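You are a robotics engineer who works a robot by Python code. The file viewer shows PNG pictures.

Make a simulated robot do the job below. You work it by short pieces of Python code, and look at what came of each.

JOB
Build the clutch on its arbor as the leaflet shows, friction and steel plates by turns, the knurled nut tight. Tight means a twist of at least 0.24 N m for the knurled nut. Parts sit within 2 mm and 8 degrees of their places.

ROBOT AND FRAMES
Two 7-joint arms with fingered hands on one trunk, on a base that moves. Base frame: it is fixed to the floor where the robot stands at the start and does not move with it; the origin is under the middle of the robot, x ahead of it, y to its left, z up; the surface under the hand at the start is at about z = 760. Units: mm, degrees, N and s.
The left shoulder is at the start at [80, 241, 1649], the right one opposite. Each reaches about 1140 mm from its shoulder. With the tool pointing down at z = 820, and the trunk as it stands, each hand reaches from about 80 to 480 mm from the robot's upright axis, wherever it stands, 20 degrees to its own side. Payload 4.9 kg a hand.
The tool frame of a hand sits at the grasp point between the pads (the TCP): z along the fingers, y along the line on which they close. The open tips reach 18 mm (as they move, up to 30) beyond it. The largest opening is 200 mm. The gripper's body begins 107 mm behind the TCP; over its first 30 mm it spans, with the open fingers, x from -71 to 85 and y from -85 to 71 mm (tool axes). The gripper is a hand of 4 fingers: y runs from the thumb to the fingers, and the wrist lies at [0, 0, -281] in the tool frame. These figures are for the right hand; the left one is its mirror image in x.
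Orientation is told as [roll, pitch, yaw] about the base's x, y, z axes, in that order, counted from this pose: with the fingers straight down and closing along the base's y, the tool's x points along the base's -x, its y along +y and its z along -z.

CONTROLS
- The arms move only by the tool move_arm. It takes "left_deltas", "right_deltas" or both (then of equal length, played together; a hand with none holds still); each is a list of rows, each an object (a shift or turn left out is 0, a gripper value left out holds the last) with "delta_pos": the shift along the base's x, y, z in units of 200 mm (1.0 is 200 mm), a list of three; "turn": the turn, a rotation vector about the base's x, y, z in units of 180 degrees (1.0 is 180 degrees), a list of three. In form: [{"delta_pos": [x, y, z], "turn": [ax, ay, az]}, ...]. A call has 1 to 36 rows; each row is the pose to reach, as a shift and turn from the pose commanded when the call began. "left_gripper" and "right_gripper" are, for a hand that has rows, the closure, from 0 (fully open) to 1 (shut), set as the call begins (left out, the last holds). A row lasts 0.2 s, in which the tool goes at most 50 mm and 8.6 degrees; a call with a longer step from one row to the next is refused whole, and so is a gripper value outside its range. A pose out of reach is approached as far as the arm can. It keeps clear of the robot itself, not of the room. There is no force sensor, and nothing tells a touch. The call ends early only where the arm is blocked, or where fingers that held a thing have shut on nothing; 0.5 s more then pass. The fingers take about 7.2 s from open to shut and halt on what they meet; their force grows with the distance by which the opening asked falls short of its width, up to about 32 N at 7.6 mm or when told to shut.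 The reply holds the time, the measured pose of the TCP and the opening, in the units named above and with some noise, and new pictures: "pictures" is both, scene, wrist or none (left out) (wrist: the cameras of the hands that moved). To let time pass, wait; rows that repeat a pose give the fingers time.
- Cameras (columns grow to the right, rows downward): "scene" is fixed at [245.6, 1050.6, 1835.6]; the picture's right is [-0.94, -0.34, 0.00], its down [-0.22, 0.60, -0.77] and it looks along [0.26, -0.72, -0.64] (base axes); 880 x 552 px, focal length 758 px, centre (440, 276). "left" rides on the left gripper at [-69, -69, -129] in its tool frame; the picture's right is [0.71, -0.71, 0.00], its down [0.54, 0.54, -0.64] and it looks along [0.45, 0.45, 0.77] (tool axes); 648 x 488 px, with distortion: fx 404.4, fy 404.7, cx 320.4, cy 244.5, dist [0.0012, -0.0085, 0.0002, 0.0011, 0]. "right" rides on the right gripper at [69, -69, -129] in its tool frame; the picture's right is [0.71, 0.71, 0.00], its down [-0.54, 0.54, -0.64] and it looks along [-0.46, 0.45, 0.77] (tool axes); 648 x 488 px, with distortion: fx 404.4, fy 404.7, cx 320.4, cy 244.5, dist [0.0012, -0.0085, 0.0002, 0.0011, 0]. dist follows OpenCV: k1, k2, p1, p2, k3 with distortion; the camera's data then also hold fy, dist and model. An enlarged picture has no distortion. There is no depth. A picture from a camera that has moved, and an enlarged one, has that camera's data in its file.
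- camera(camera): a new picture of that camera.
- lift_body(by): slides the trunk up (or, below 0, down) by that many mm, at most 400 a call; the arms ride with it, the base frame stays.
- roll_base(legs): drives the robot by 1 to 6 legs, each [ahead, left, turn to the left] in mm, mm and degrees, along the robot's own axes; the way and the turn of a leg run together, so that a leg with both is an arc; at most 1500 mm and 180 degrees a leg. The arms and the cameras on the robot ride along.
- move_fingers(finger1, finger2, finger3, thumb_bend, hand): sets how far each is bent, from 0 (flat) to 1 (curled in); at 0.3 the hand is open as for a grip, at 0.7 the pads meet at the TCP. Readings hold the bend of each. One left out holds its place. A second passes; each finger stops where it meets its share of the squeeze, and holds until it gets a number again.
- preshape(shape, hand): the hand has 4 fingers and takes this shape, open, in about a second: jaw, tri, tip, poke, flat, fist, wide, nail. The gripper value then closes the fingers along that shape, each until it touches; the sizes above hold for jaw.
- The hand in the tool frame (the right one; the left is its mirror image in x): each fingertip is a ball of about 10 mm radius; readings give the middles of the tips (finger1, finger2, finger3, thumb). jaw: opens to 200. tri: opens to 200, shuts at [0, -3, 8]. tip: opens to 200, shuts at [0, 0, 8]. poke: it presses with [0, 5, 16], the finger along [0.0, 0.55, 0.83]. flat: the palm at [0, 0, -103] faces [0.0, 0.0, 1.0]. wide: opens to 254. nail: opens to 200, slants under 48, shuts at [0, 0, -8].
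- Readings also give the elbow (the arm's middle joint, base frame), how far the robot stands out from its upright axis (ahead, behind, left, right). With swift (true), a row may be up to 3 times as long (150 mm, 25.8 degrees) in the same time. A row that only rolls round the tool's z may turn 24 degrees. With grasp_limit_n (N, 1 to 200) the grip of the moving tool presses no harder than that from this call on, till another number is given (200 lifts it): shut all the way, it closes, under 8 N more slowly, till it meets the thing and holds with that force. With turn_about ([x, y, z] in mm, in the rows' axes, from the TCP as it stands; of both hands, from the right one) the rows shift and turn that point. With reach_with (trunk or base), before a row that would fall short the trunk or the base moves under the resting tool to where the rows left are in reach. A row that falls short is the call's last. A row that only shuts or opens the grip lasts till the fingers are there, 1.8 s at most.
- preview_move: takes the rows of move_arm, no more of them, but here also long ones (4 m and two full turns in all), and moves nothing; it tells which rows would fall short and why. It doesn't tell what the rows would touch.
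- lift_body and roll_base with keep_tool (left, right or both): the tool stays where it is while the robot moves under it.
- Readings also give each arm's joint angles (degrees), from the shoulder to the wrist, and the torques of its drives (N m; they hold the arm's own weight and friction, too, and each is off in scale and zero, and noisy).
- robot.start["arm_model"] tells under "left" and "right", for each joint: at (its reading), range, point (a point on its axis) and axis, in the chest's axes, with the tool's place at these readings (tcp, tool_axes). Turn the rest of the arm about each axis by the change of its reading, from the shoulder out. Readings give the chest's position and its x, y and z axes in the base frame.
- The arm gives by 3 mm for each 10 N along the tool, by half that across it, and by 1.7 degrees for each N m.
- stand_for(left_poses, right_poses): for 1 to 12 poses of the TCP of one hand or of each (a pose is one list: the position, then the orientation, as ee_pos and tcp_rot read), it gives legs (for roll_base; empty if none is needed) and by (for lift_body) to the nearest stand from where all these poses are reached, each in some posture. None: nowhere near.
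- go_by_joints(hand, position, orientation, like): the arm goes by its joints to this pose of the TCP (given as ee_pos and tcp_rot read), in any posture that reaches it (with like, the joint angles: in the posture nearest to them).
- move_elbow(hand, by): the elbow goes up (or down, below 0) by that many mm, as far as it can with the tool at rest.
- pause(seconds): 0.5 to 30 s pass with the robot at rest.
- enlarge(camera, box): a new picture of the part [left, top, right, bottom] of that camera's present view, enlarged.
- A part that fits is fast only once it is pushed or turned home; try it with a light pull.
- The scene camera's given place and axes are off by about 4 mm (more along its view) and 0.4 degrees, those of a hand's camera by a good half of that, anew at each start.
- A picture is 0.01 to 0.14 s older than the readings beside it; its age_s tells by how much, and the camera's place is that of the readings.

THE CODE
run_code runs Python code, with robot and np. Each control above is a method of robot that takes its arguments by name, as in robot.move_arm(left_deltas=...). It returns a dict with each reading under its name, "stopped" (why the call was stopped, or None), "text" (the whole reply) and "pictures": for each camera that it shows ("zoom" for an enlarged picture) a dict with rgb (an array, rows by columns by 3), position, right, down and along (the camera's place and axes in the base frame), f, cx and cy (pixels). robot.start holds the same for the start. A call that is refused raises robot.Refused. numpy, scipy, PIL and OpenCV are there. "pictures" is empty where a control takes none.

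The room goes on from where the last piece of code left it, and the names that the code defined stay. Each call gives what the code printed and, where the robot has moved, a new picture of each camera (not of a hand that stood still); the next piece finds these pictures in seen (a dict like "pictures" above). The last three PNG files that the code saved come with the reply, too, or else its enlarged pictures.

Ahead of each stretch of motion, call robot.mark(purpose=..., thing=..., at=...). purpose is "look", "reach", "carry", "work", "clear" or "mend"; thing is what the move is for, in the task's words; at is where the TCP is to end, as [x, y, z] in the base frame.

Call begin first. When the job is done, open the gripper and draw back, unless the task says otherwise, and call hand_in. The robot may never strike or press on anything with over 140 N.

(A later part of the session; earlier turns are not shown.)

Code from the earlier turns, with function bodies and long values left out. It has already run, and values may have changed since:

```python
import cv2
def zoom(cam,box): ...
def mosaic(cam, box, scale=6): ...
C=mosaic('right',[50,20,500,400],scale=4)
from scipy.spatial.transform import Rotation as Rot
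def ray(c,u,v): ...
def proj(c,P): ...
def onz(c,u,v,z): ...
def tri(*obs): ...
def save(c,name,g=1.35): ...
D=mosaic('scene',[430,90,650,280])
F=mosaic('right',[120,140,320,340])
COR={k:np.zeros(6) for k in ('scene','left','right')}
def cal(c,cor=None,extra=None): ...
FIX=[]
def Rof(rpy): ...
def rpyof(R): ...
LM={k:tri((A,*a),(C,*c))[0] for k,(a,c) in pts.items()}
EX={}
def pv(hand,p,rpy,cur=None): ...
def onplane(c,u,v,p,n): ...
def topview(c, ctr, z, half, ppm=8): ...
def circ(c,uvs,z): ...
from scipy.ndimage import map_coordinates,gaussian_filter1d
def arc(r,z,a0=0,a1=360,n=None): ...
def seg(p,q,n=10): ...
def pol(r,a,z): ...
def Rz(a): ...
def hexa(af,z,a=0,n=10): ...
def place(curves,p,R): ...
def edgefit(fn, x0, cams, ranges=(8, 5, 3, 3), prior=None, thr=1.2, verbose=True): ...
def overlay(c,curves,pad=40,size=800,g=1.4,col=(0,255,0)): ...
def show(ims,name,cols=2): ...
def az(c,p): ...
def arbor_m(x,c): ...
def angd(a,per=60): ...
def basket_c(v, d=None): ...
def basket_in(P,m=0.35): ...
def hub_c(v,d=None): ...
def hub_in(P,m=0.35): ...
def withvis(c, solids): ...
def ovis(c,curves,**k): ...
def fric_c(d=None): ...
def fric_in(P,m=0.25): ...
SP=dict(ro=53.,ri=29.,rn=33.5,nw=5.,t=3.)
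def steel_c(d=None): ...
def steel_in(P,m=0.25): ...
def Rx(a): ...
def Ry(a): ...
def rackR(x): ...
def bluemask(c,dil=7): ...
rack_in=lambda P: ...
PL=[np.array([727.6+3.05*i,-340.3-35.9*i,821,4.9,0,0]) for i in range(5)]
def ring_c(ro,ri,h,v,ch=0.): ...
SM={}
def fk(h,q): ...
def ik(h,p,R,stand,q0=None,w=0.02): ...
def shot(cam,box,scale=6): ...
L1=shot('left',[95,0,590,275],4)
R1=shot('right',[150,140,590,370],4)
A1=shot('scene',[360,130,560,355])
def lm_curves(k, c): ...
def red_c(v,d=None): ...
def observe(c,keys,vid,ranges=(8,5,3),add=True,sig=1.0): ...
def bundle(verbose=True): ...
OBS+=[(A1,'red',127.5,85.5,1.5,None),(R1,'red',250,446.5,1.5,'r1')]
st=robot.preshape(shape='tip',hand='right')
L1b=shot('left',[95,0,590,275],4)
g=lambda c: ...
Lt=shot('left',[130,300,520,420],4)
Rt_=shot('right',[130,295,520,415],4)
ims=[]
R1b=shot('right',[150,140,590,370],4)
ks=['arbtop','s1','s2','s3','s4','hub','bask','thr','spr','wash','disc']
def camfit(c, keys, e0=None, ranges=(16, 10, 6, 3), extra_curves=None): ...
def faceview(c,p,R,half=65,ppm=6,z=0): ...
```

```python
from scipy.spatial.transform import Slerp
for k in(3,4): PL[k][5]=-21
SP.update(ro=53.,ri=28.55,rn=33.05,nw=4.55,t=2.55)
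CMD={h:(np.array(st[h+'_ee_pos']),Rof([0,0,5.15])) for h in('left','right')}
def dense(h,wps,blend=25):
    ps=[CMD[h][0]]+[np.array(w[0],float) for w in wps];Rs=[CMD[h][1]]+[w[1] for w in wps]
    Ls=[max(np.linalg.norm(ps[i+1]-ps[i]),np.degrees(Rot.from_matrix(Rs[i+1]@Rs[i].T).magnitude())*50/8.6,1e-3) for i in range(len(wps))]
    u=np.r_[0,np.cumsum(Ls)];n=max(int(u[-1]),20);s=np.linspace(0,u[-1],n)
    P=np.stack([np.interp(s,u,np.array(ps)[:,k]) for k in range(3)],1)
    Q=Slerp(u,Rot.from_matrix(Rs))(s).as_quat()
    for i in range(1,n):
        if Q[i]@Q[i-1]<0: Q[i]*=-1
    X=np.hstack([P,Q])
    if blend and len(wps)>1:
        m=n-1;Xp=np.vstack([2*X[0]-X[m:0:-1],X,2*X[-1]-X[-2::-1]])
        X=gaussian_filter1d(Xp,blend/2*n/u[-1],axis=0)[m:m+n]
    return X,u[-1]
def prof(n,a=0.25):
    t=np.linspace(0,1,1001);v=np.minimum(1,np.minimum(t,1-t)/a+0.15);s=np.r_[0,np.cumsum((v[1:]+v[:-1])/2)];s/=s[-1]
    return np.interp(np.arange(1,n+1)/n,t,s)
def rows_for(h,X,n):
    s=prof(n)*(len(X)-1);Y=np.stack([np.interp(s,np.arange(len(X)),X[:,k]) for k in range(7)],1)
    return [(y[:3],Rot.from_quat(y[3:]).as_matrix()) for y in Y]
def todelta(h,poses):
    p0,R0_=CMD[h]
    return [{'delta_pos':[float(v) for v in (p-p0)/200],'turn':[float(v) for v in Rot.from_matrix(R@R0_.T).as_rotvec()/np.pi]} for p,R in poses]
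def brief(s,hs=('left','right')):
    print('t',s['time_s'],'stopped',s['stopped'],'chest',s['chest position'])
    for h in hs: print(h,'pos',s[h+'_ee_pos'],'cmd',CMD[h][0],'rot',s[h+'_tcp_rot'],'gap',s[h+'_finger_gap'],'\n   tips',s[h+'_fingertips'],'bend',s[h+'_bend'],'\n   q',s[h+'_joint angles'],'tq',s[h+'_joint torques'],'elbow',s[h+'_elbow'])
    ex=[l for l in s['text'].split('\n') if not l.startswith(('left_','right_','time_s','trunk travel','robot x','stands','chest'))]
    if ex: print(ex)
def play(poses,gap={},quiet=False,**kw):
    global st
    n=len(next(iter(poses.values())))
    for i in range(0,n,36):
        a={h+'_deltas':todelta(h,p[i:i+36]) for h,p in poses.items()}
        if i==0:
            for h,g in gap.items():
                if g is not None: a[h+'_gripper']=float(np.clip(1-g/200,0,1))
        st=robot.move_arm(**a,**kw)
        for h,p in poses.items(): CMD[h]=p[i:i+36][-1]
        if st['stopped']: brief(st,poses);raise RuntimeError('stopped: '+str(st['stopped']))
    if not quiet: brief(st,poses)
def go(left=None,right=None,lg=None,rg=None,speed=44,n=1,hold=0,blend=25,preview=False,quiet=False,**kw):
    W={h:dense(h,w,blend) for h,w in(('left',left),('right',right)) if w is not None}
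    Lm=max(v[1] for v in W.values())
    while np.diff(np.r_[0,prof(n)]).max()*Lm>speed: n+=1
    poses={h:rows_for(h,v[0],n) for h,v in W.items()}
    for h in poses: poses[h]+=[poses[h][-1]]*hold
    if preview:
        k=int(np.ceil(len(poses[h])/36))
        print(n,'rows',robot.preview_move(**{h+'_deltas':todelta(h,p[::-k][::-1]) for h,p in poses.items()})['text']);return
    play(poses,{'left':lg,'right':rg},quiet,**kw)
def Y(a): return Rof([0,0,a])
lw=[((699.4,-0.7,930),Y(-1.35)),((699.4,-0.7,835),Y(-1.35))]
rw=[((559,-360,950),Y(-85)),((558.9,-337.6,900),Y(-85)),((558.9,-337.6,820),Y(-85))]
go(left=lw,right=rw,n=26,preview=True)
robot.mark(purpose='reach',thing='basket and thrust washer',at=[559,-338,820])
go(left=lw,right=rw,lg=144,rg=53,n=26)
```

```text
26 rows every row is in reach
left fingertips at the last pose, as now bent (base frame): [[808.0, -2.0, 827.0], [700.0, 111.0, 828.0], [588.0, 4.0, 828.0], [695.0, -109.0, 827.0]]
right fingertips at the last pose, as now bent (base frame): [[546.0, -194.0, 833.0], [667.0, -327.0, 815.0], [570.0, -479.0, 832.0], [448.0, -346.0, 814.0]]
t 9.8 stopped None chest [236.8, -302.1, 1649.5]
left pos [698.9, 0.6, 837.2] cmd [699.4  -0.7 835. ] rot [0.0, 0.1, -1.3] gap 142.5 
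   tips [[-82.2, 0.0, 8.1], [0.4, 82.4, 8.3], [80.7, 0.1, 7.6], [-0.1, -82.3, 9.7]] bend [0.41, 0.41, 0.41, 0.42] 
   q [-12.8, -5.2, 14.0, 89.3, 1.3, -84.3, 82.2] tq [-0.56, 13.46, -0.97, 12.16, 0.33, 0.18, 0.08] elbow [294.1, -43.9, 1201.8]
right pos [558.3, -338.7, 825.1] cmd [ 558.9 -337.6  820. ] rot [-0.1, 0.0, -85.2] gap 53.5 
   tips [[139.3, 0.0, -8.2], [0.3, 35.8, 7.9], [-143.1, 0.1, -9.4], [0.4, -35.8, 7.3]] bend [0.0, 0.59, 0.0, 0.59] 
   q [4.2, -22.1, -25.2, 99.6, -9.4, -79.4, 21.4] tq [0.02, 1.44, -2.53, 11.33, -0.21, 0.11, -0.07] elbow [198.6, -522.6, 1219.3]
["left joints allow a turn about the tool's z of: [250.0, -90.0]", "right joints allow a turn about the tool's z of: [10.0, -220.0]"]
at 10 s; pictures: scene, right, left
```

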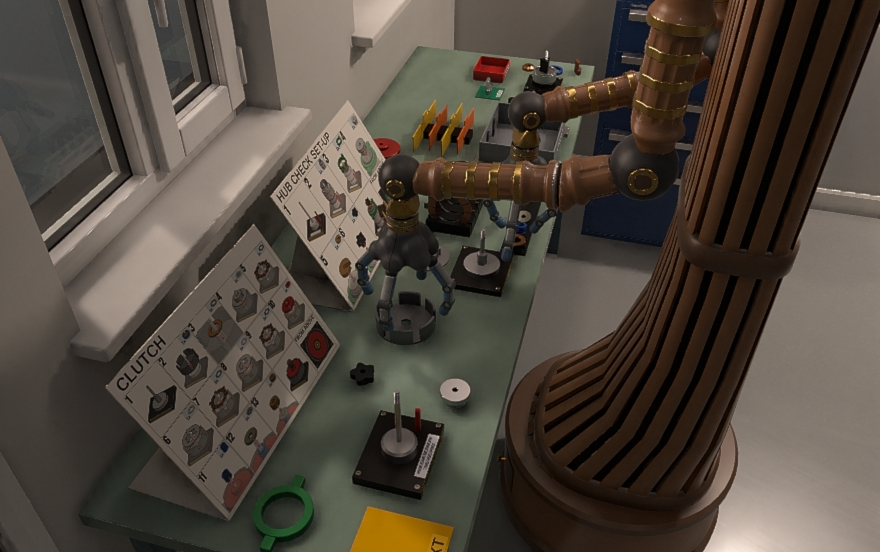

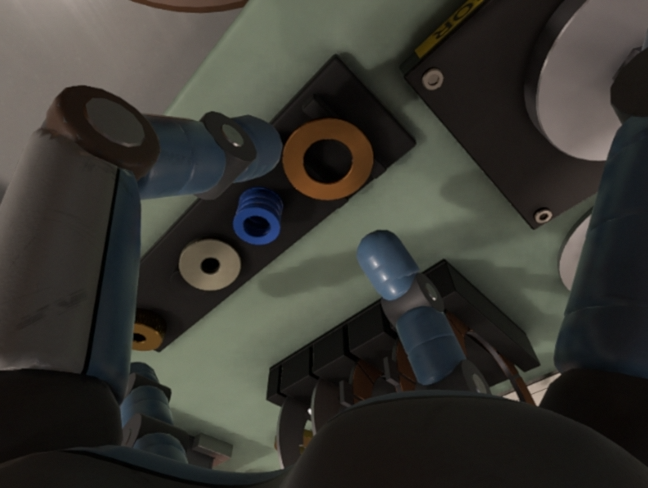

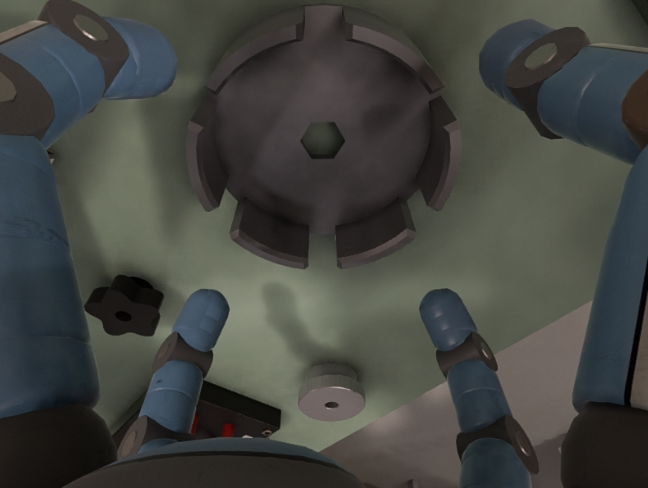

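```python
def full(cam,scale=3): 
    return shot(cam,[0,0,645,420],scale)
L2=full('left');R2=full('right')
EX['l3']=camfit(L2,['bask'],ranges=(24,16,10,6,3));print(EX['l3'])
EX['r3']=camfit(R2,['thr','wash','s1','s2','disc'],ranges=(24,16,10,6,3));print(EX['r3'])
# nominal camera pose in the tool frame
def nomcam(h):
    sx=-1 if h=='left' else 1
    al=np.array([-sx*.4552,.4552,.7652]);al/=np.linalg.norm(al);ri=np.array([1,sx*1.,0])/np.sqrt(2)
    return np.array([sx*69.3,-69.3,-129.2]),np.stack([ri,np.cross(al,ri),al],1)
def toolcam(c):
    p,R=nomcam(c['name']);d=dict(c);d.update(position=p,right=R[:,0],down=R[:,1],along=R[:,2]);return cal(d)
def camR(c): return np.stack([c['right'],c['down'],c['along']],1)
def toolpose(cc):
    t=toolcam(cc);R=camR(cc)@camR(t).T;return cc['position']-R@t['position'],R
def ballsil(c,p,r=10,n=40):
    d=np.array(p)-c['position'];d/=np.linalg.norm(d);a=np.cross(d,[0,0,1.]);a/=np.linalg.norm(a);b=np.cross(d,a)
    t=np.linspace(0,2*np.pi,n);return np.array(p)+r*(np.outer(np.cos(t),a)+np.outer(np.sin(t),b))
ims=[]
for c,v,h in((L2,'l3','left'),(R2,'r3','right')):
    p,R=toolpose(cal(c,extra=EX[v]));print(h,p,rpyof(R),'given',toolpose(cal(c))[0])
    t=toolcam(c);ims.append(overlay(t,[ballsil(t,q) for q in st[h+'_fingertips'] if abs(q[0])<120],size=950))
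show(ims,'a.png')
```

```text
fit [-0.07 -0.09 -0.   -0.33  0.27  0.16] n [712] med 0.42
[-0.03  0.1   0.05  1.85  1.31  0.42]
fit [-0.02 -0.04 -0.01 -0.08  0.09 -0.08] n [467] med 0.61
[ 0.18  0.14  0.02  3.04 -3.56 -0.71]
left [698.92   1.5  836.65] [-0.19  0.13 -1.44] given [697.34   0.32 836.15]
right [ 559.11 -340.92  824.39] [ -0.15   0.18 -85.2 ] given [ 556.38 -337.81  825.48]
at 10 s; pictures: a.png
```

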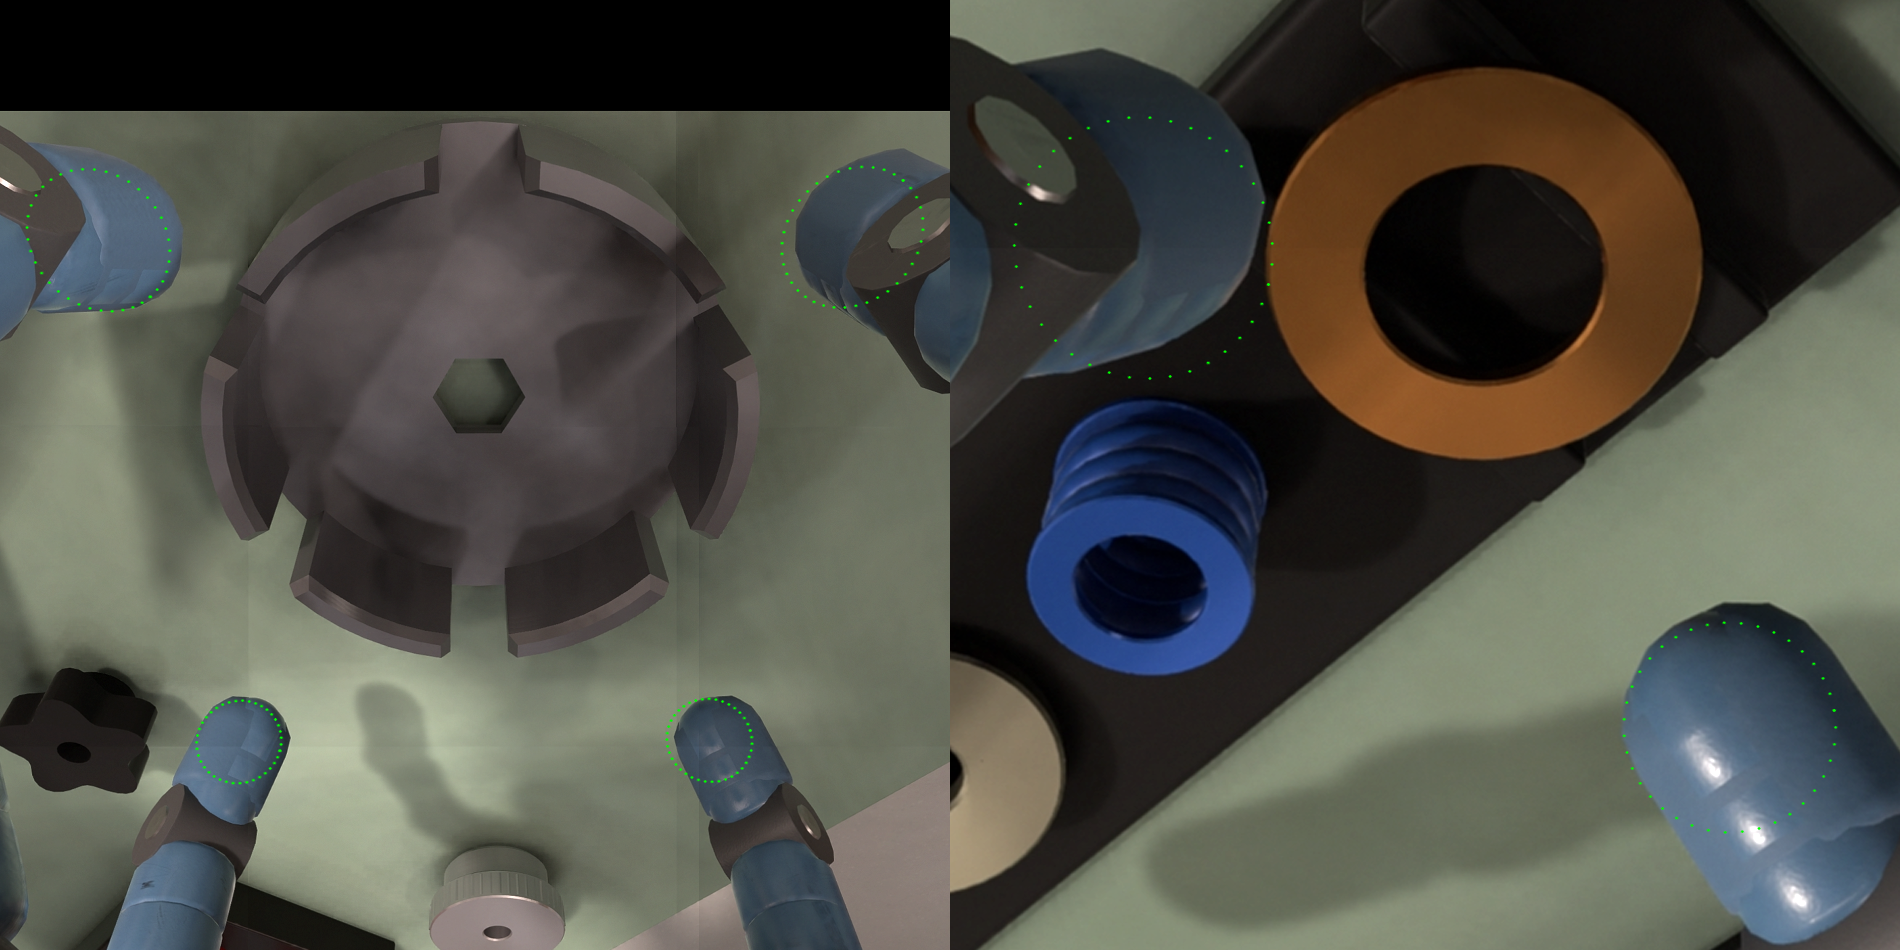

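```python
def capsil(c,p,r,dr,ln=9):
    p=np.array(p,float);u=np.r_[p[:2]/np.linalg.norm(p[:2]),0];p=p+dr*u-[0,0,r-10]
    d=p-c['position'];d/=np.linalg.norm(d);a=np.cross(d,[0,0,1.]);a/=np.linalg.norm(a);b=np.cross(a,d)
    t=np.linspace(0,np.pi,40)
    return [p+r*(np.outer(np.cos(t),a)+np.outer(np.sin(t),b))]+[seg(p+s*r*a,p+s*r*a-[0,0,ln],10) for s in(-1,1)]
def blueimg(c):
    d=dict(c);m=bluemask(c,1).astype(np.uint8)*200;d['rgb']=np.dstack([m]*3);return d
tv=[(Lt,[robot.start['left_fingertips'][i] for i in(1,2)]),(L2,st['left_fingertips']),(C,[robot.start['right_fingertips'][i] for i in(1,2)]),(R2,[st['right_fingertips'][i] for i in(1,3)])]
tc=[toolcam(c) for c,_ in tv]
def ft(x,i):
    o=x[:3] if tc[i]['name']=='left' else x[3:6]
    return [q+o for p in tv[i][1] for q in capsil(tc[i],p,x[6],x[7])]
xt=edgefit(ft,[0,0,0,0,0,0,10.8,0],[blueimg(c) for c in tc],ranges=(30,20,12),prior=[5]*6+[1,1])
xt=edgefit(ft,xt,tc,ranges=(10,8),prior=[5]*6+[1,1])
show([overlay(tc[i],ft(xt,i),size=950) for i in(1,3)],'a.png')
TCPCAM={}
for h,o,i in(('left',xt[:3],1),('right',xt[3:6],3)):
    TCPCAM[h]=(o-tc[i]['position'])@camR(tc[i]);print(h,TCPCAM[h])
```

```text
fit [ 1.7  -0.98  1.21  1.66 -2.44 -0.34 10.27  1.78] n [100, 164, 108, 79] med 2.27
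fit [ 1.95 -0.99  2.67  1.25 -2.06  0.91 11.19  2.24] n [108, 201, 108, 94] med 1.43
left [  2.44  -7.62 160.29]
right [  0.67 -11.46 163.03]
at 10 s; pictures: a.png
```

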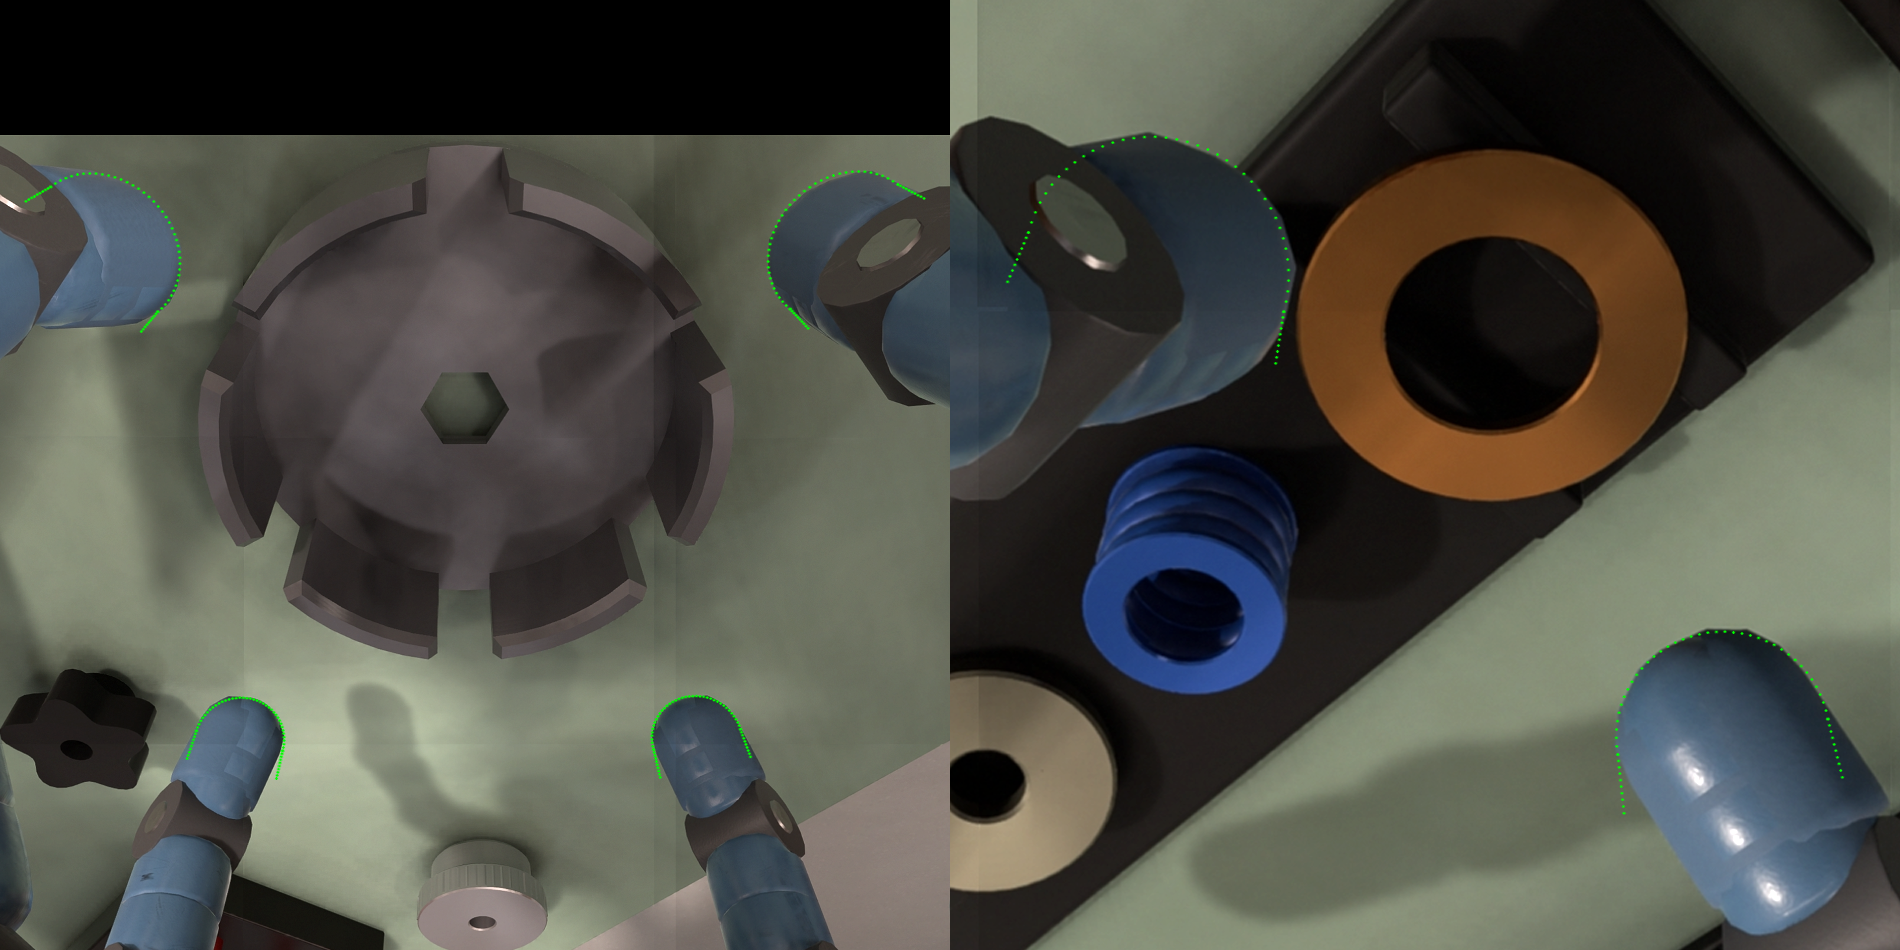

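```python
def capsil(c,p,r,dr,sl,ln=9):
    p=np.array(p,float);u=np.r_[p[:2]/np.linalg.norm(p[:2]),0];s=np.radians(sl)
    ax=np.array([0,0,1.])*np.cos(s)-u*np.sin(s);out=u*np.cos(s)+np.array([0,0,1.])*np.sin(s)
    p=p+dr*out-ax*(r-10)
    d=p-c['position'];d/=np.linalg.norm(d);a=np.cross(d,ax);a/=np.linalg.norm(a);b=np.cross(a,d)
    t=np.linspace(0,np.pi,40)
    return [p+r*(np.outer(np.cos(t),a)+np.outer(np.sin(t),b))]+[seg(p+s*r*a,p+s*r*a-ax*ln,10) for s in(-1,1)]
def ft(x,i):
    o=x[:3] if tc[i]['name']=='left' else x[3:6]
    return [q+o for p in tv[i][1] for q in capsil(tc[i],p,x[6],x[7],x[[8,9,8,10][i]])]
xt=edgefit(ft,[1.5,-1,1,1.5,-2,0,10.8,0,5,18,38],[blueimg(c) for c in tc],ranges=(30,20,12),prior=[5]*6+[1,1,20,20,20])
xt=edgefit(ft,xt,tc,ranges=(10,8),prior=[5]*6+[1,1,20,20,20])
show([overlay(tc[i],ft(xt,i),size=950) for i in(1,3)],'a.png')
for h,o,i in(('left',xt[:3],1),('right',xt[3:6],3)):
    TCPCAM[h]=(o-tc[i]['position'])@camR(tc[i]);print(h,TCPCAM[h])
for uv in[(232,136),(117,126)]: print('R thumb',onplane(tc[3],uv[0]*3,uv[1]*3,xt[3:6]+[12,0,0],np.array([1.,0,0]))-xt[3:6])
print('L thumb',onplane(tc[1],541*3,56*3,xt[:3]+[-12,0,0],np.array([1.,0,0]))-xt[:3])
cD=cal(D)
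for uv in[(146,662),(192,561),(854,810),(823,686),(740,480)]: print('open',onplane(cD,*uv,[0,-23.3+12,0],np.array([0,1.,0]))-[496.2,-23.3,1063.3])
```

```text
fit [ 1.73 -0.92  1.13  1.85 -2.66 -0.75 10.29  1.61 -8.33 22.62 22.28] n [99, 169, 108, 93] med 1.85
fit [ 1.6  -1.17  1.67  1.68 -2.39 -0.28 11.12  1.46 -4.87 24.15 26.57] n [108, 209, 108, 108] med 1.36
left [  2.33  -7.27 159.29]
right [  0.75 -11.1  161.77]
R thumb [ 12.   -49.75 -19.7 ]
R thumb [ 12.  -73.2 -50.4]
L thumb [-12.   -84.97 -21.18]
open [106.35  12.    20.46]
open [92.92 12.   58.76]
open [-106.43   12.     20.28]
open [-93.02  12.    59.48]
open [-63.15  12.   119.92]
at 10 s; pictures: a.png
```

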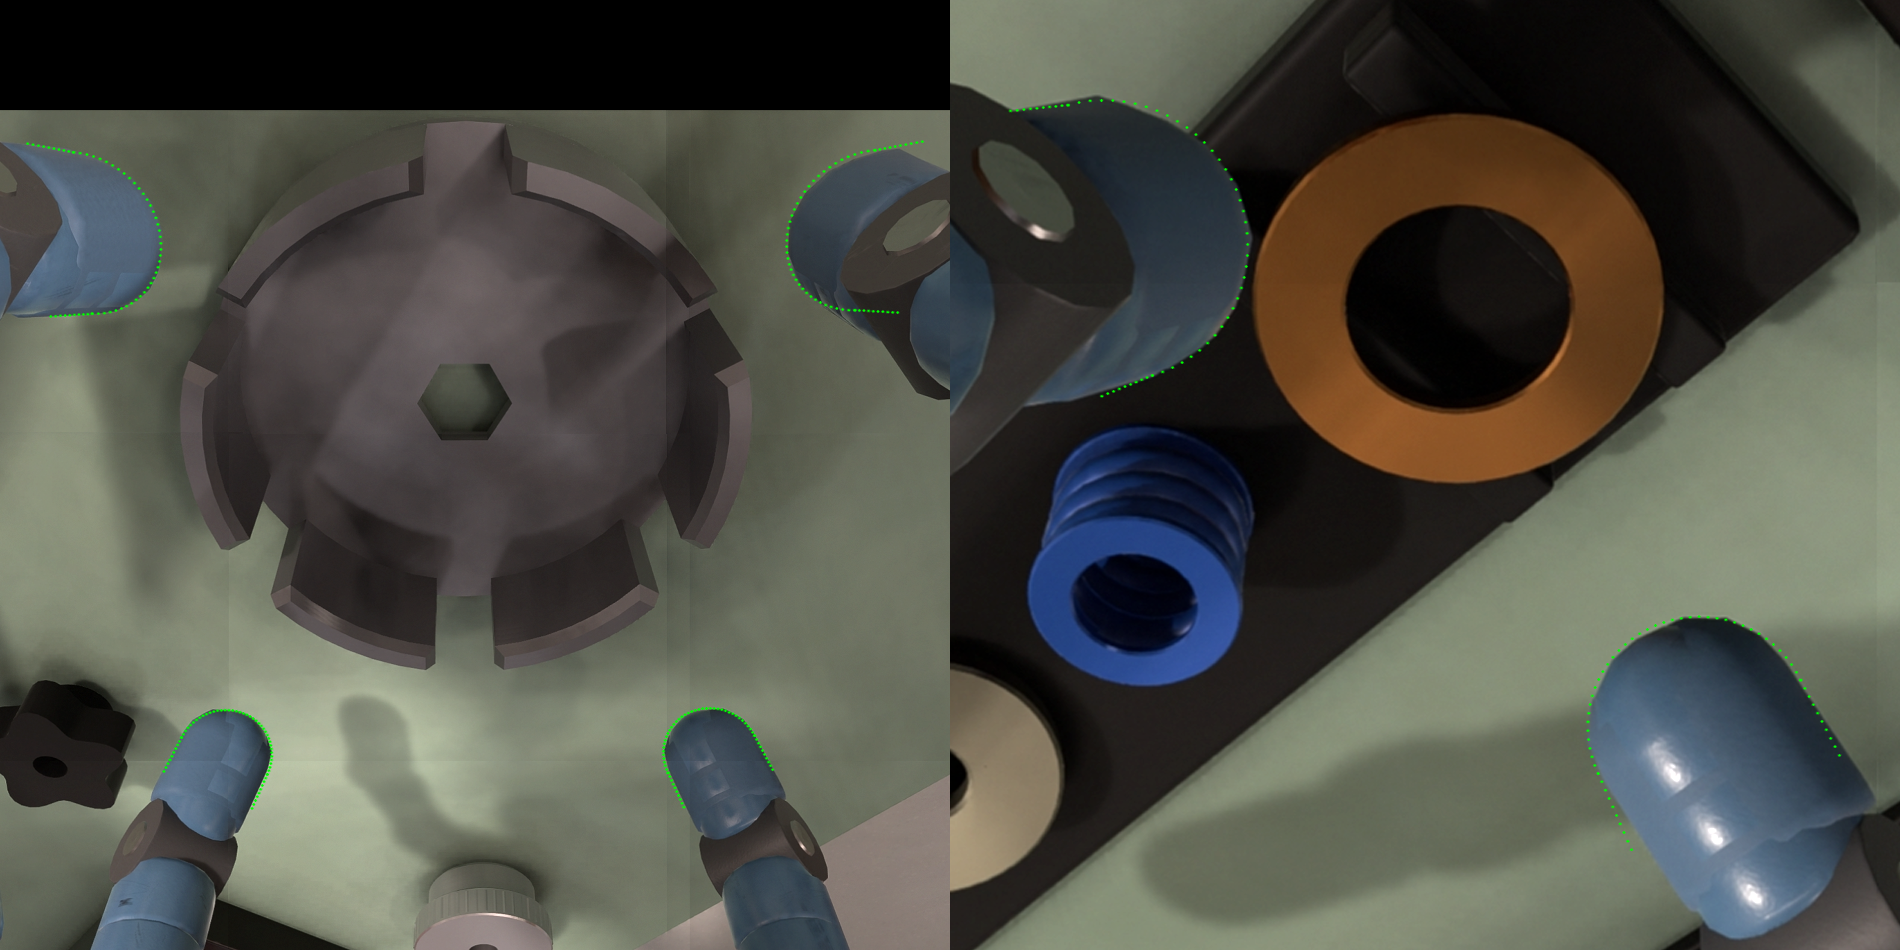

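```python
def addview(c,vid,keys,rad=30,sig=1.5):
    # turns a fitted camera pose into observations of the landmarks
    cc=cal(c,extra=EX[vid]);OBS[:]=[o for o in OBS if o[5]!=vid]
    for k in keys: OBS.append((c,k,*proj(cc,LM[k])[0],sig,vid))
addview(R2,'r3',['thr','wash','s1','s2','disc']);addview(L2,'l3',['bask'])
FIX[:]=FIX[:5]
for i,h,o in((1,'left',xt[:3]),(3,'right',xt[3:6])):
    p,R=nomcam(h);d=dict(tv[i][0]);d.update(position=p,right=R[:,0],down=R[:,1],along=R[:,2])
    for P in([80,0,8],[0,80,8],[-80,0,8],[0,-80,8]): FIX.append((d,np.array(P,float),*proj(tc[i],np.array(P)+o)[0],5))
VS=np.array([.09,.09,.09,.9,.9,.9])
bundle()
for j in range(5): PL[j][:3]=LM['p%d'%j]
EX['l3']=camfit(L2,['bask'],e0=EX['l3'],ranges=(16,10,6,3,3))
for c,v,h in((L2,'l3','left'),(R2,'r3','right')):
    p,R=toolpose(cal(c,extra=EX[v]));print(h,p,rpyof(R),'given',toolpose(cal(c))[0])
cR=cal(R2,extra=EX['r3'])
print('tray',tri((cal(A1),993,747),(cR,336*3+1,57*3+2)),tri((cal(A1),842,721),(cR,415*3+1,144*3)),tri((cal(C,extra=EX['r0']),1246,769),(cR,415*3+1,144*3)))
show([np.clip(topview(c,LM['thr'],LM['thr'][2]-3,45,9)*3.,0,255).astype(np.uint8) for c in(cR,cal(L1b,extra=EX['l2']))],'a.png')
```

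```text
rms 0.32 max 1.5
scene [-0.02  0.13 -0.21  1.74 -1.03 -3.25] +- [0.09 0.08 0.11 2.13 2.13 3.23]
left [ 0.06  0.15 -0.03 -2.69 -0.82  3.11] +- [0.14 0.13 0.1  0.5  0.53 0.6 ]
right [ 0.02  0.14  0.06 -1.07  3.03  0.04] +- [0.11 0.1  0.1  0.47 0.49 0.57]
arbtop [ 603.89 -212.05  880.62] +- [0.51 0.56 0.69]
bask [699.42   0.01 765.66] +- [0.67 0.8  0.91]
disc [ 603.88 -212.05  790.17] +- [0.51 0.56 0.79]
hub [ 739.77 -225.22  784.76] +- [0.6  0.62 0.9 ]
nut [ 577.58 -522.89  782.22] +- [0.68 0.71 1.06]
p0 [ 725.34 -339.97  822.16] +- [0.7  0.73 0.95]
p1 [ 728.46 -375.76  822.1 ] +- [0.7  0.72 0.95]
p2 [ 731.64 -411.6   822.06] +- [0.7  0.71 0.95]
p3 [ 734.63 -447.7   817.  ] +- [0.72 0.85 1.02]
p4 [ 737.87 -483.41  816.92] +- [0.73 0.83 1.05]
s1 [ 659.97 -268.69  780.07] +- [0.57 0.58 0.8 ]
s2 [ 558.22 -277.27  780.06] +- [0.54 0.57 0.8 ]
s3 [ 547.72 -155.35  780.07] +- [0.6  0.68 0.8 ]
s4 [ 649.73 -146.89  780.07] +- [0.61 0.68 0.81]
spr [ 560.47 -385.47  788.82] +- [0.56 0.6  0.82]
thr [ 559.5  -336.31  779.51] +- [0.55 0.58 0.81]
wash [ 568.01 -434.98  778.21] +- [0.58 0.63 0.84]
l2 [-0.04  0.02  0.04 -0.68  0.05 -1.  ]
l3 [ 0.02  0.   -0.01  0.03  0.53  0.16]
r0 [-0.07  0.01 -0.   -0.16 -0.9   0.07]
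r2 [ 0.07  0.03  0.04 -0.47  0.49  0.54]
r3 [ 0.   -0.02 -0.01  0.78 -0.42 -0.05]
fit [-0.07 -0.09 -0.   -0.33  0.26  0.15] n [712] med 0.42
fit [-0.   -0.01 -0.   -0.04  0.    0.02] n [713] med 0.44
left [697.46   1.01 836.49] [-0.24  0.06 -1.46] given [697.34   0.32 836.15]
right [ 557.18 -338.24  825.44] [ -0.01  -0.01 -85.23] given [ 556.38 -337.81  825.48]
tray (array([ 527.38, -304.83,  767.54]), [array([0.26, 0.01, 0.06]), array([-0.26, -0.01, -0.06])]) (array([ 585.71, -300.09,  767.49]), [array([-0.16,  0.03, -0.09]), array([ 0.16, -0.03,  0.09])]) (array([ 585.01, -299.96,  768.25]), [array([0.07, 0.01, 0.03]), array([-0.07, -0.01, -0.03])])
at 10 s; pictures: a.png
```

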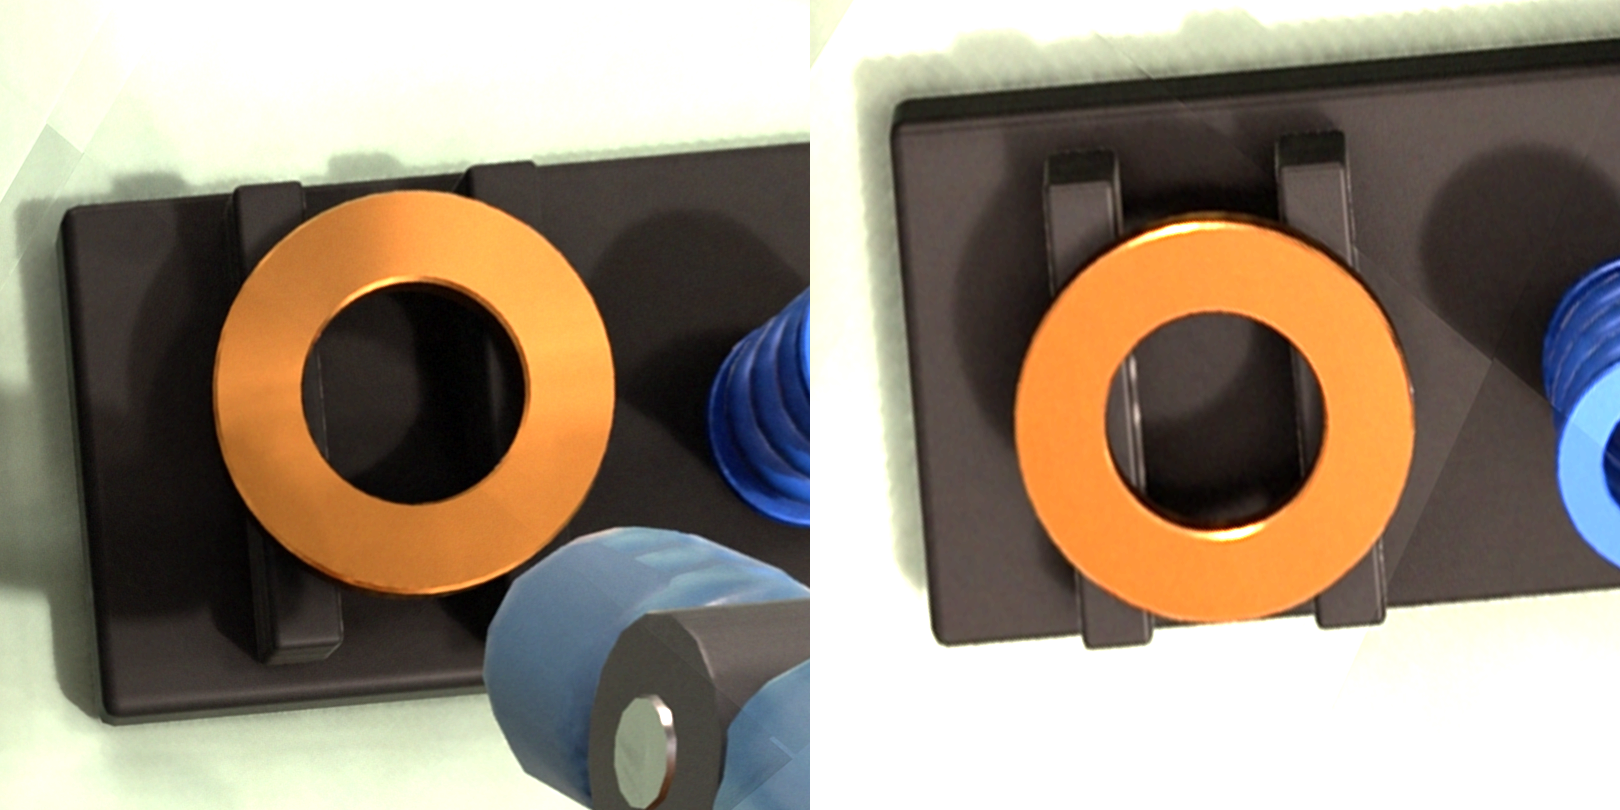

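```python
CMD['left']=(np.array([697.5,0.9,836.5]),CMD['left'][1]);CMD['right']=(np.array([557.2,-338.2,825.4]),CMD['right'][1])
robot.mark(purpose='reach',thing='basket and thrust washer',at=[558.6,-337.4,787])
go(left=[((699.4,0,790),Y(-1.35))],right=[((558.6,-337.4,800),Y(-85)),((558.6,-337.4,787),Y(-85))],lg=132,speed=12,blend=8)
go(right=[CMD['right']],rg=34,grasp_limit_n=12)
R3=shot('right',[200,120,460,340],4);save(R3,'a.png',1.8)
```

```text
t 11.3 stopped None chest [236.9, -302.1, 1649.5]
left pos [700.0, 1.5, 788.4] cmd [699.4   0.  790. ] rot [0.0, 0.1, -1.3] gap 132.8 
   tips [[-76.6, -0.2, 7.5], [0.9, 75.9, 8.1], [76.6, -0.5, 7.5], [0.2, -75.7, 8.4]] bend [0.44, 0.43, 0.44, 0.44] 
   q [-12.4, -3.2, 14.0, 80.7, 0.9, -77.6, 81.7] tq [-1.1, 14.77, -1.85, 11.39, 0.3, 0.3, 0.1] elbow [307.6, -48.7, 1202.6]
right pos [559.4, -334.4, 783.9] cmd [ 558.6 -337.4  787. ] rot [-0.1, -0.1, -85.2] gap 53.5 
   tips [[139.3, 0.0, -8.2], [0.3, 35.8, 7.9], [-143.1, 0.1, -9.4], [0.4, -35.8, 7.3]] bend [0.0, 0.59, 0.0, 0.59] 
   q [4.4, -19.8, -25.8, 92.3, -8.9, -74.4, 22.8] tq [0.31, 1.87, -1.57, 11.88, -0.04, 0.09, -0.03] elbow [218.3, -520.3, 1218.8]
["left joints allow a turn about the tool's z of: [250.0, -90.0]", "right joints allow a turn about the tool's z of: [10.0, -210.0]"]
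t 12.6 stopped None chest [237.3, -302.2, 1649.5]
right pos [561.4, -335.7, 786.3] cmd [ 558.6 -337.4  787. ] rot [-0.1, 0.0, -85.2] gap 43.4 
   tips [[132.9, 0.2, -2.9], [-0.2, 31.0, 7.7], [-130.4, 0.2, 0.3], [-0.1, -29.6, 7.4]] bend [0.14, 0.62, 0.15, 0.61] 
   q [4.4, -19.8, -25.8, 92.3, -8.9, -74.4, 22.7] tq [0.29, 0.89, -3.21, 10.48, 0.3, -0.31, 0.03] elbow [218.3, -520.3, 1218.8]
["right joints allow a turn about the tool's z of: [10.0, -210.0]"]
at 13 s; pictures: scene, right, left, a.png
```

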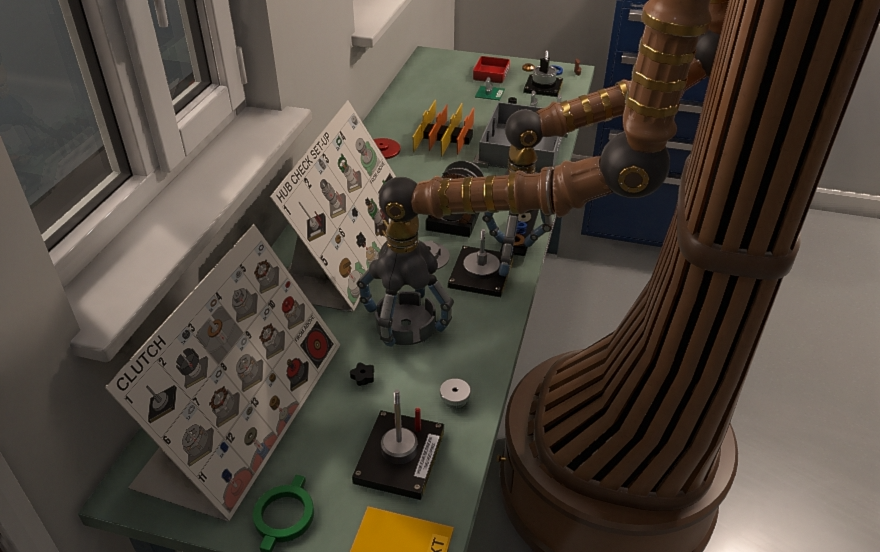

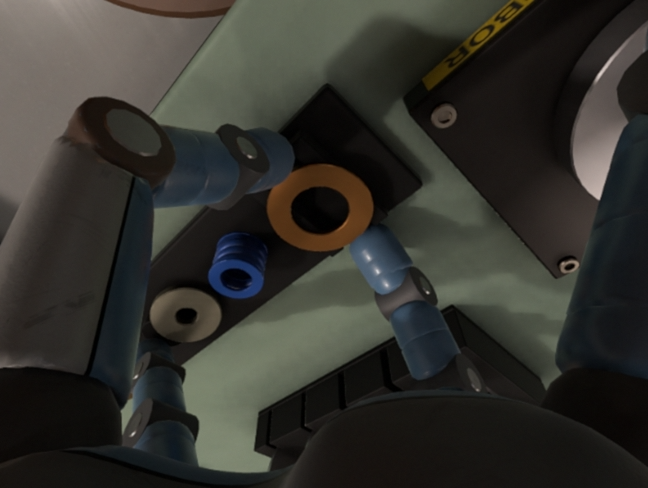

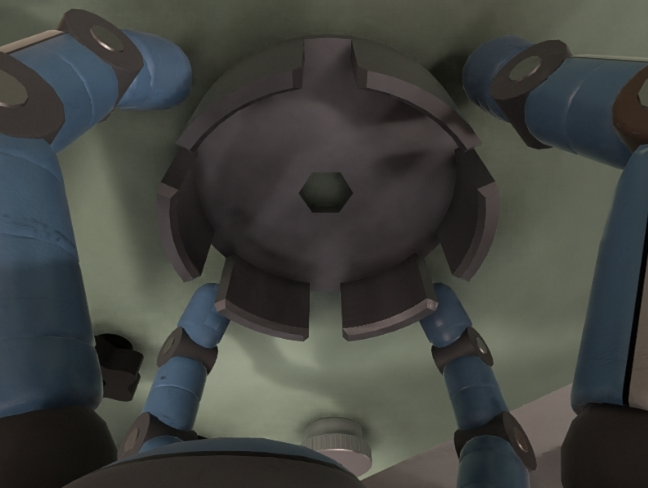

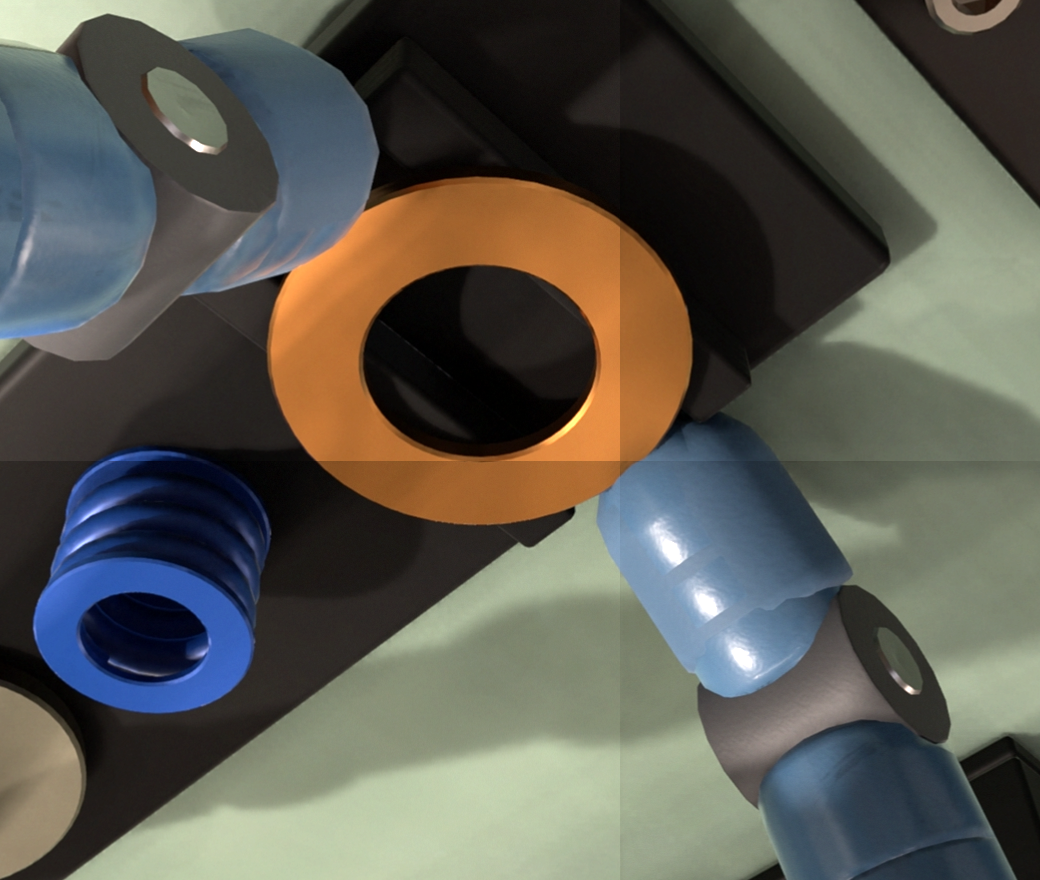

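```python
R3=full('right');L3=full('left')
e=camfit(R3,['s1','s2','disc'],ranges=(24,16,10,6,3));cR=cal(R3,extra=e);p,R=toolpose(cR);print(p,rpyof(R))
ims=[]
for k in('thr','wash','spr'):
    d=SM[k][-3:];t0=SM[k][3:5] if k=='wash' else [0,0]
    f=lambda x,i:place(ring_c(*d,az(cR,LM[k]))[:2],x[:3],Rx(x[3])@Ry(x[4]))
    x=edgefit(f,[*LM[k],*t0],[cR],ranges=(24,12,6,3),verbose=False);print(k,x[:3]-LM[k],x[3:]-t0)
e=camfit(L3,['bask'],ranges=(24,16,10,6,3,3));p,R=toolpose(cal(L3,extra=e));print(p,rpyof(R))
```

```text
fit [-0.15  0.25  0.08  0.8   0.29  0.18] n [160] med 0.48
[ 560.6  -334.73  785.88] [  0.3   -0.56 -85.37]
thr [ 1.85 -0.17  0.37] [-0.66 -0.29]
wash [-0.8   2.19  2.27] [-0.87  0.04]
spr [-0.05  0.7   0.75] [-0.66 -0.49]
fit [-0.07 -0.1   0.   -0.28  0.18  0.23] n [677] med 0.5
fit [-0.02 -0.02 -0.   -0.04  0.06  0.07] n [665] med 0.47
[699.47   0.35 789.19] [-0.29  0.08 -1.44]
at 13 s; pictures: 207_zoom.png, 208_zoom.png, 209_zoom.png
```

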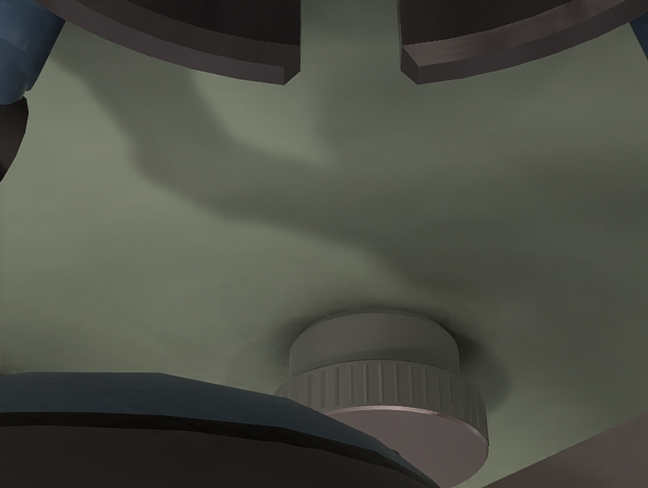

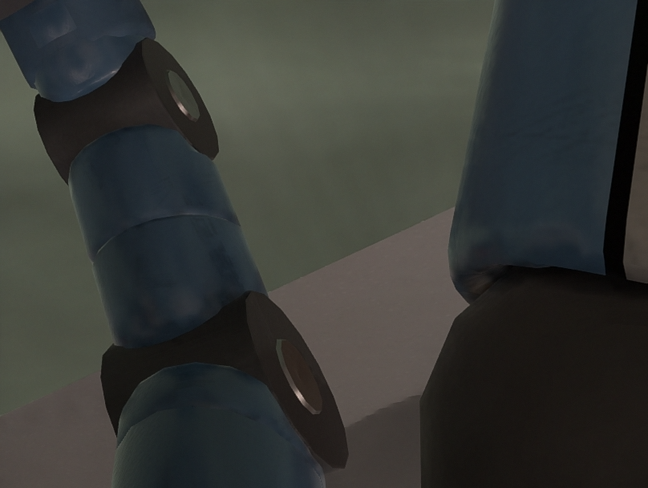

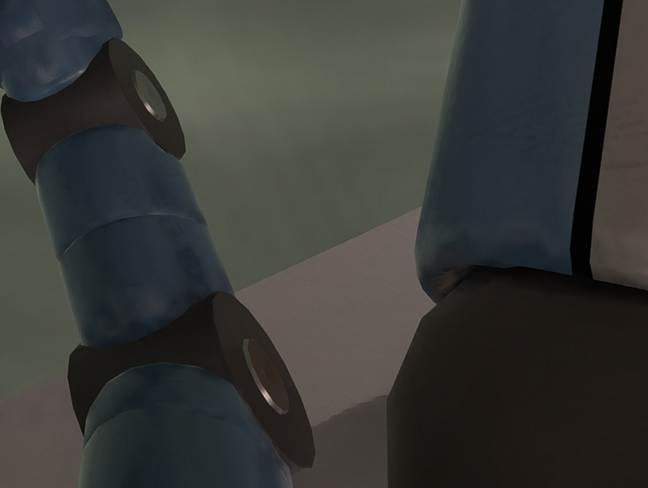

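```python
go(left=[CMD['left']],lg=108,grasp_limit_n=30)
robot.mark(purpose='carry',thing='basket',at=[603.9,-212,922])
lw=[((699.4,0,860),Y(-1.35)),((680,-50,930),Y(5)),((603.9,-212,930),Y(20)),((603.9,-212,920),Y(20))]
rw=[((558.6,-337.4,850),Y(-85)),((550,-420,935),Y(-75)),((540,-470,940),Y(-30)),((540,-470,940),Y(35))]
go(left=lw,right=rw,preview=True)
go(left=lw,right=rw)
```

```text
t 13.6 stopped None chest [238.8, -302.5, 1648.9]
left pos [700.7, -0.2, 787.5] cmd [699.4   0.  790. ] rot [0.1, 0.1, -1.3] gap 115.9 
   tips [[-67.5, -0.3, 7.7], [0.5, 68.1, 7.7], [68.1, -0.7, 7.9], [-0.1, -68.1, 7.9]] bend [0.47, 0.47, 0.47, 0.47] 
   q [-12.4, -3.3, 14.0, 80.5, 0.8, -77.4, 81.8] tq [-0.33, 16.59, -0.53, 11.93, 0.05, 0.17, 0.11] elbow [307.6, -48.7, 1202.6]
["left joints allow a turn about the tool's z of: [250.0, -90.0]"]
23 rows every row is in reach
left fingertips at the last pose, as now bent (base frame): [[668.0, -189.0, 911.0], [581.0, -148.0, 911.0], [540.0, -235.0, 911.0], [627.0, -276.0, 911.0]]
right fingertips at the last pose, as now bent (base frame): [[436.0, -542.0, 936.0], [523.0, -443.0, 929.0], [645.0, -395.0, 935.0], [558.0, -493.0, 930.0]]
t 15.3 stopped stopped in row 6 (right hand): the held thing left the tool; the commanded pose is now the measured one chest [236.3, -301.7, 1649.6]
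left pos [700.9, -1.2, 848.5] cmd [ 603.9 -212.   920. ] rot [0.0, 0.1, -1.3] gap 115.9 
   tips [[-67.5, -0.3, 7.7], [0.5, 68.1, 7.7], [68.1, -0.7, 7.9], [-0.1, -68.1, 7.9]] bend [0.47, 0.47, 0.47, 0.47] 
   q [-12.3, -5.3, 13.3, 91.0, 1.3, -85.9, 82.4] tq [-0.51, 17.3, -1.34, 16.16, 0.31, 0.15, 0.2] elbow [293.1, -47.1, 1200.3]
right pos [556.1, -386.2, 899.3] cmd [ 540. -470.  940.] rot [0.2, 0.2, -78.6] gap 32.8 
   tips [[144.9, 0.3, -11.8], [-0.1, 26.6, 7.9], [-144.0, -0.2, -10.5], [0.2, -27.0, 7.7]] bend [0.0, 0.63, 0.0, 0.64] 
   q [1.7, -26.9, -17.9, 114.2, -7.8, -88.2, 8.4] tq [0.22, -0.41, -1.94, 12.38, -0.1, 0.1, -0.05] elbow [172.6, -531.9, 1234.3]
["left joints allow a turn about the tool's z of: [250.0, -90.0]", "right joints allow a turn about the tool's z of: [10.0, -240.0]", 'stopped in row 6 (right hand): the held thing left the tool; the commanded pose is now the measured one']
Traceback (most recent call last):
  File "code27", line 6, in <module>
    go(left=lw,right=rw)
    ~~^^^^^^^^^^^^^^^^^^
  File "code20", line 53, in go
    play(poses,{'left':lg,'right':rg},quiet,**kw)
    ~~~~^^^^^^^^^^^^^^^^^^^^^^^^^^^^^^^^^^^^^^^^^
  File "code20", line 42, in play
    if st['stopped']: brief(st,poses);raise RuntimeError('stopped: '+str(st['stopped']))
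                                      ^^^^^^^^^^^^^^^^^^^^^^^^^^^^^^^^^^^^^^^^^^^^^^^^^^
RuntimeError: stopped: stopped in row 6 (right hand): the held thing left the tool; the commanded pose is now the measured one
at 15 s; pictures: scene, right, left
```

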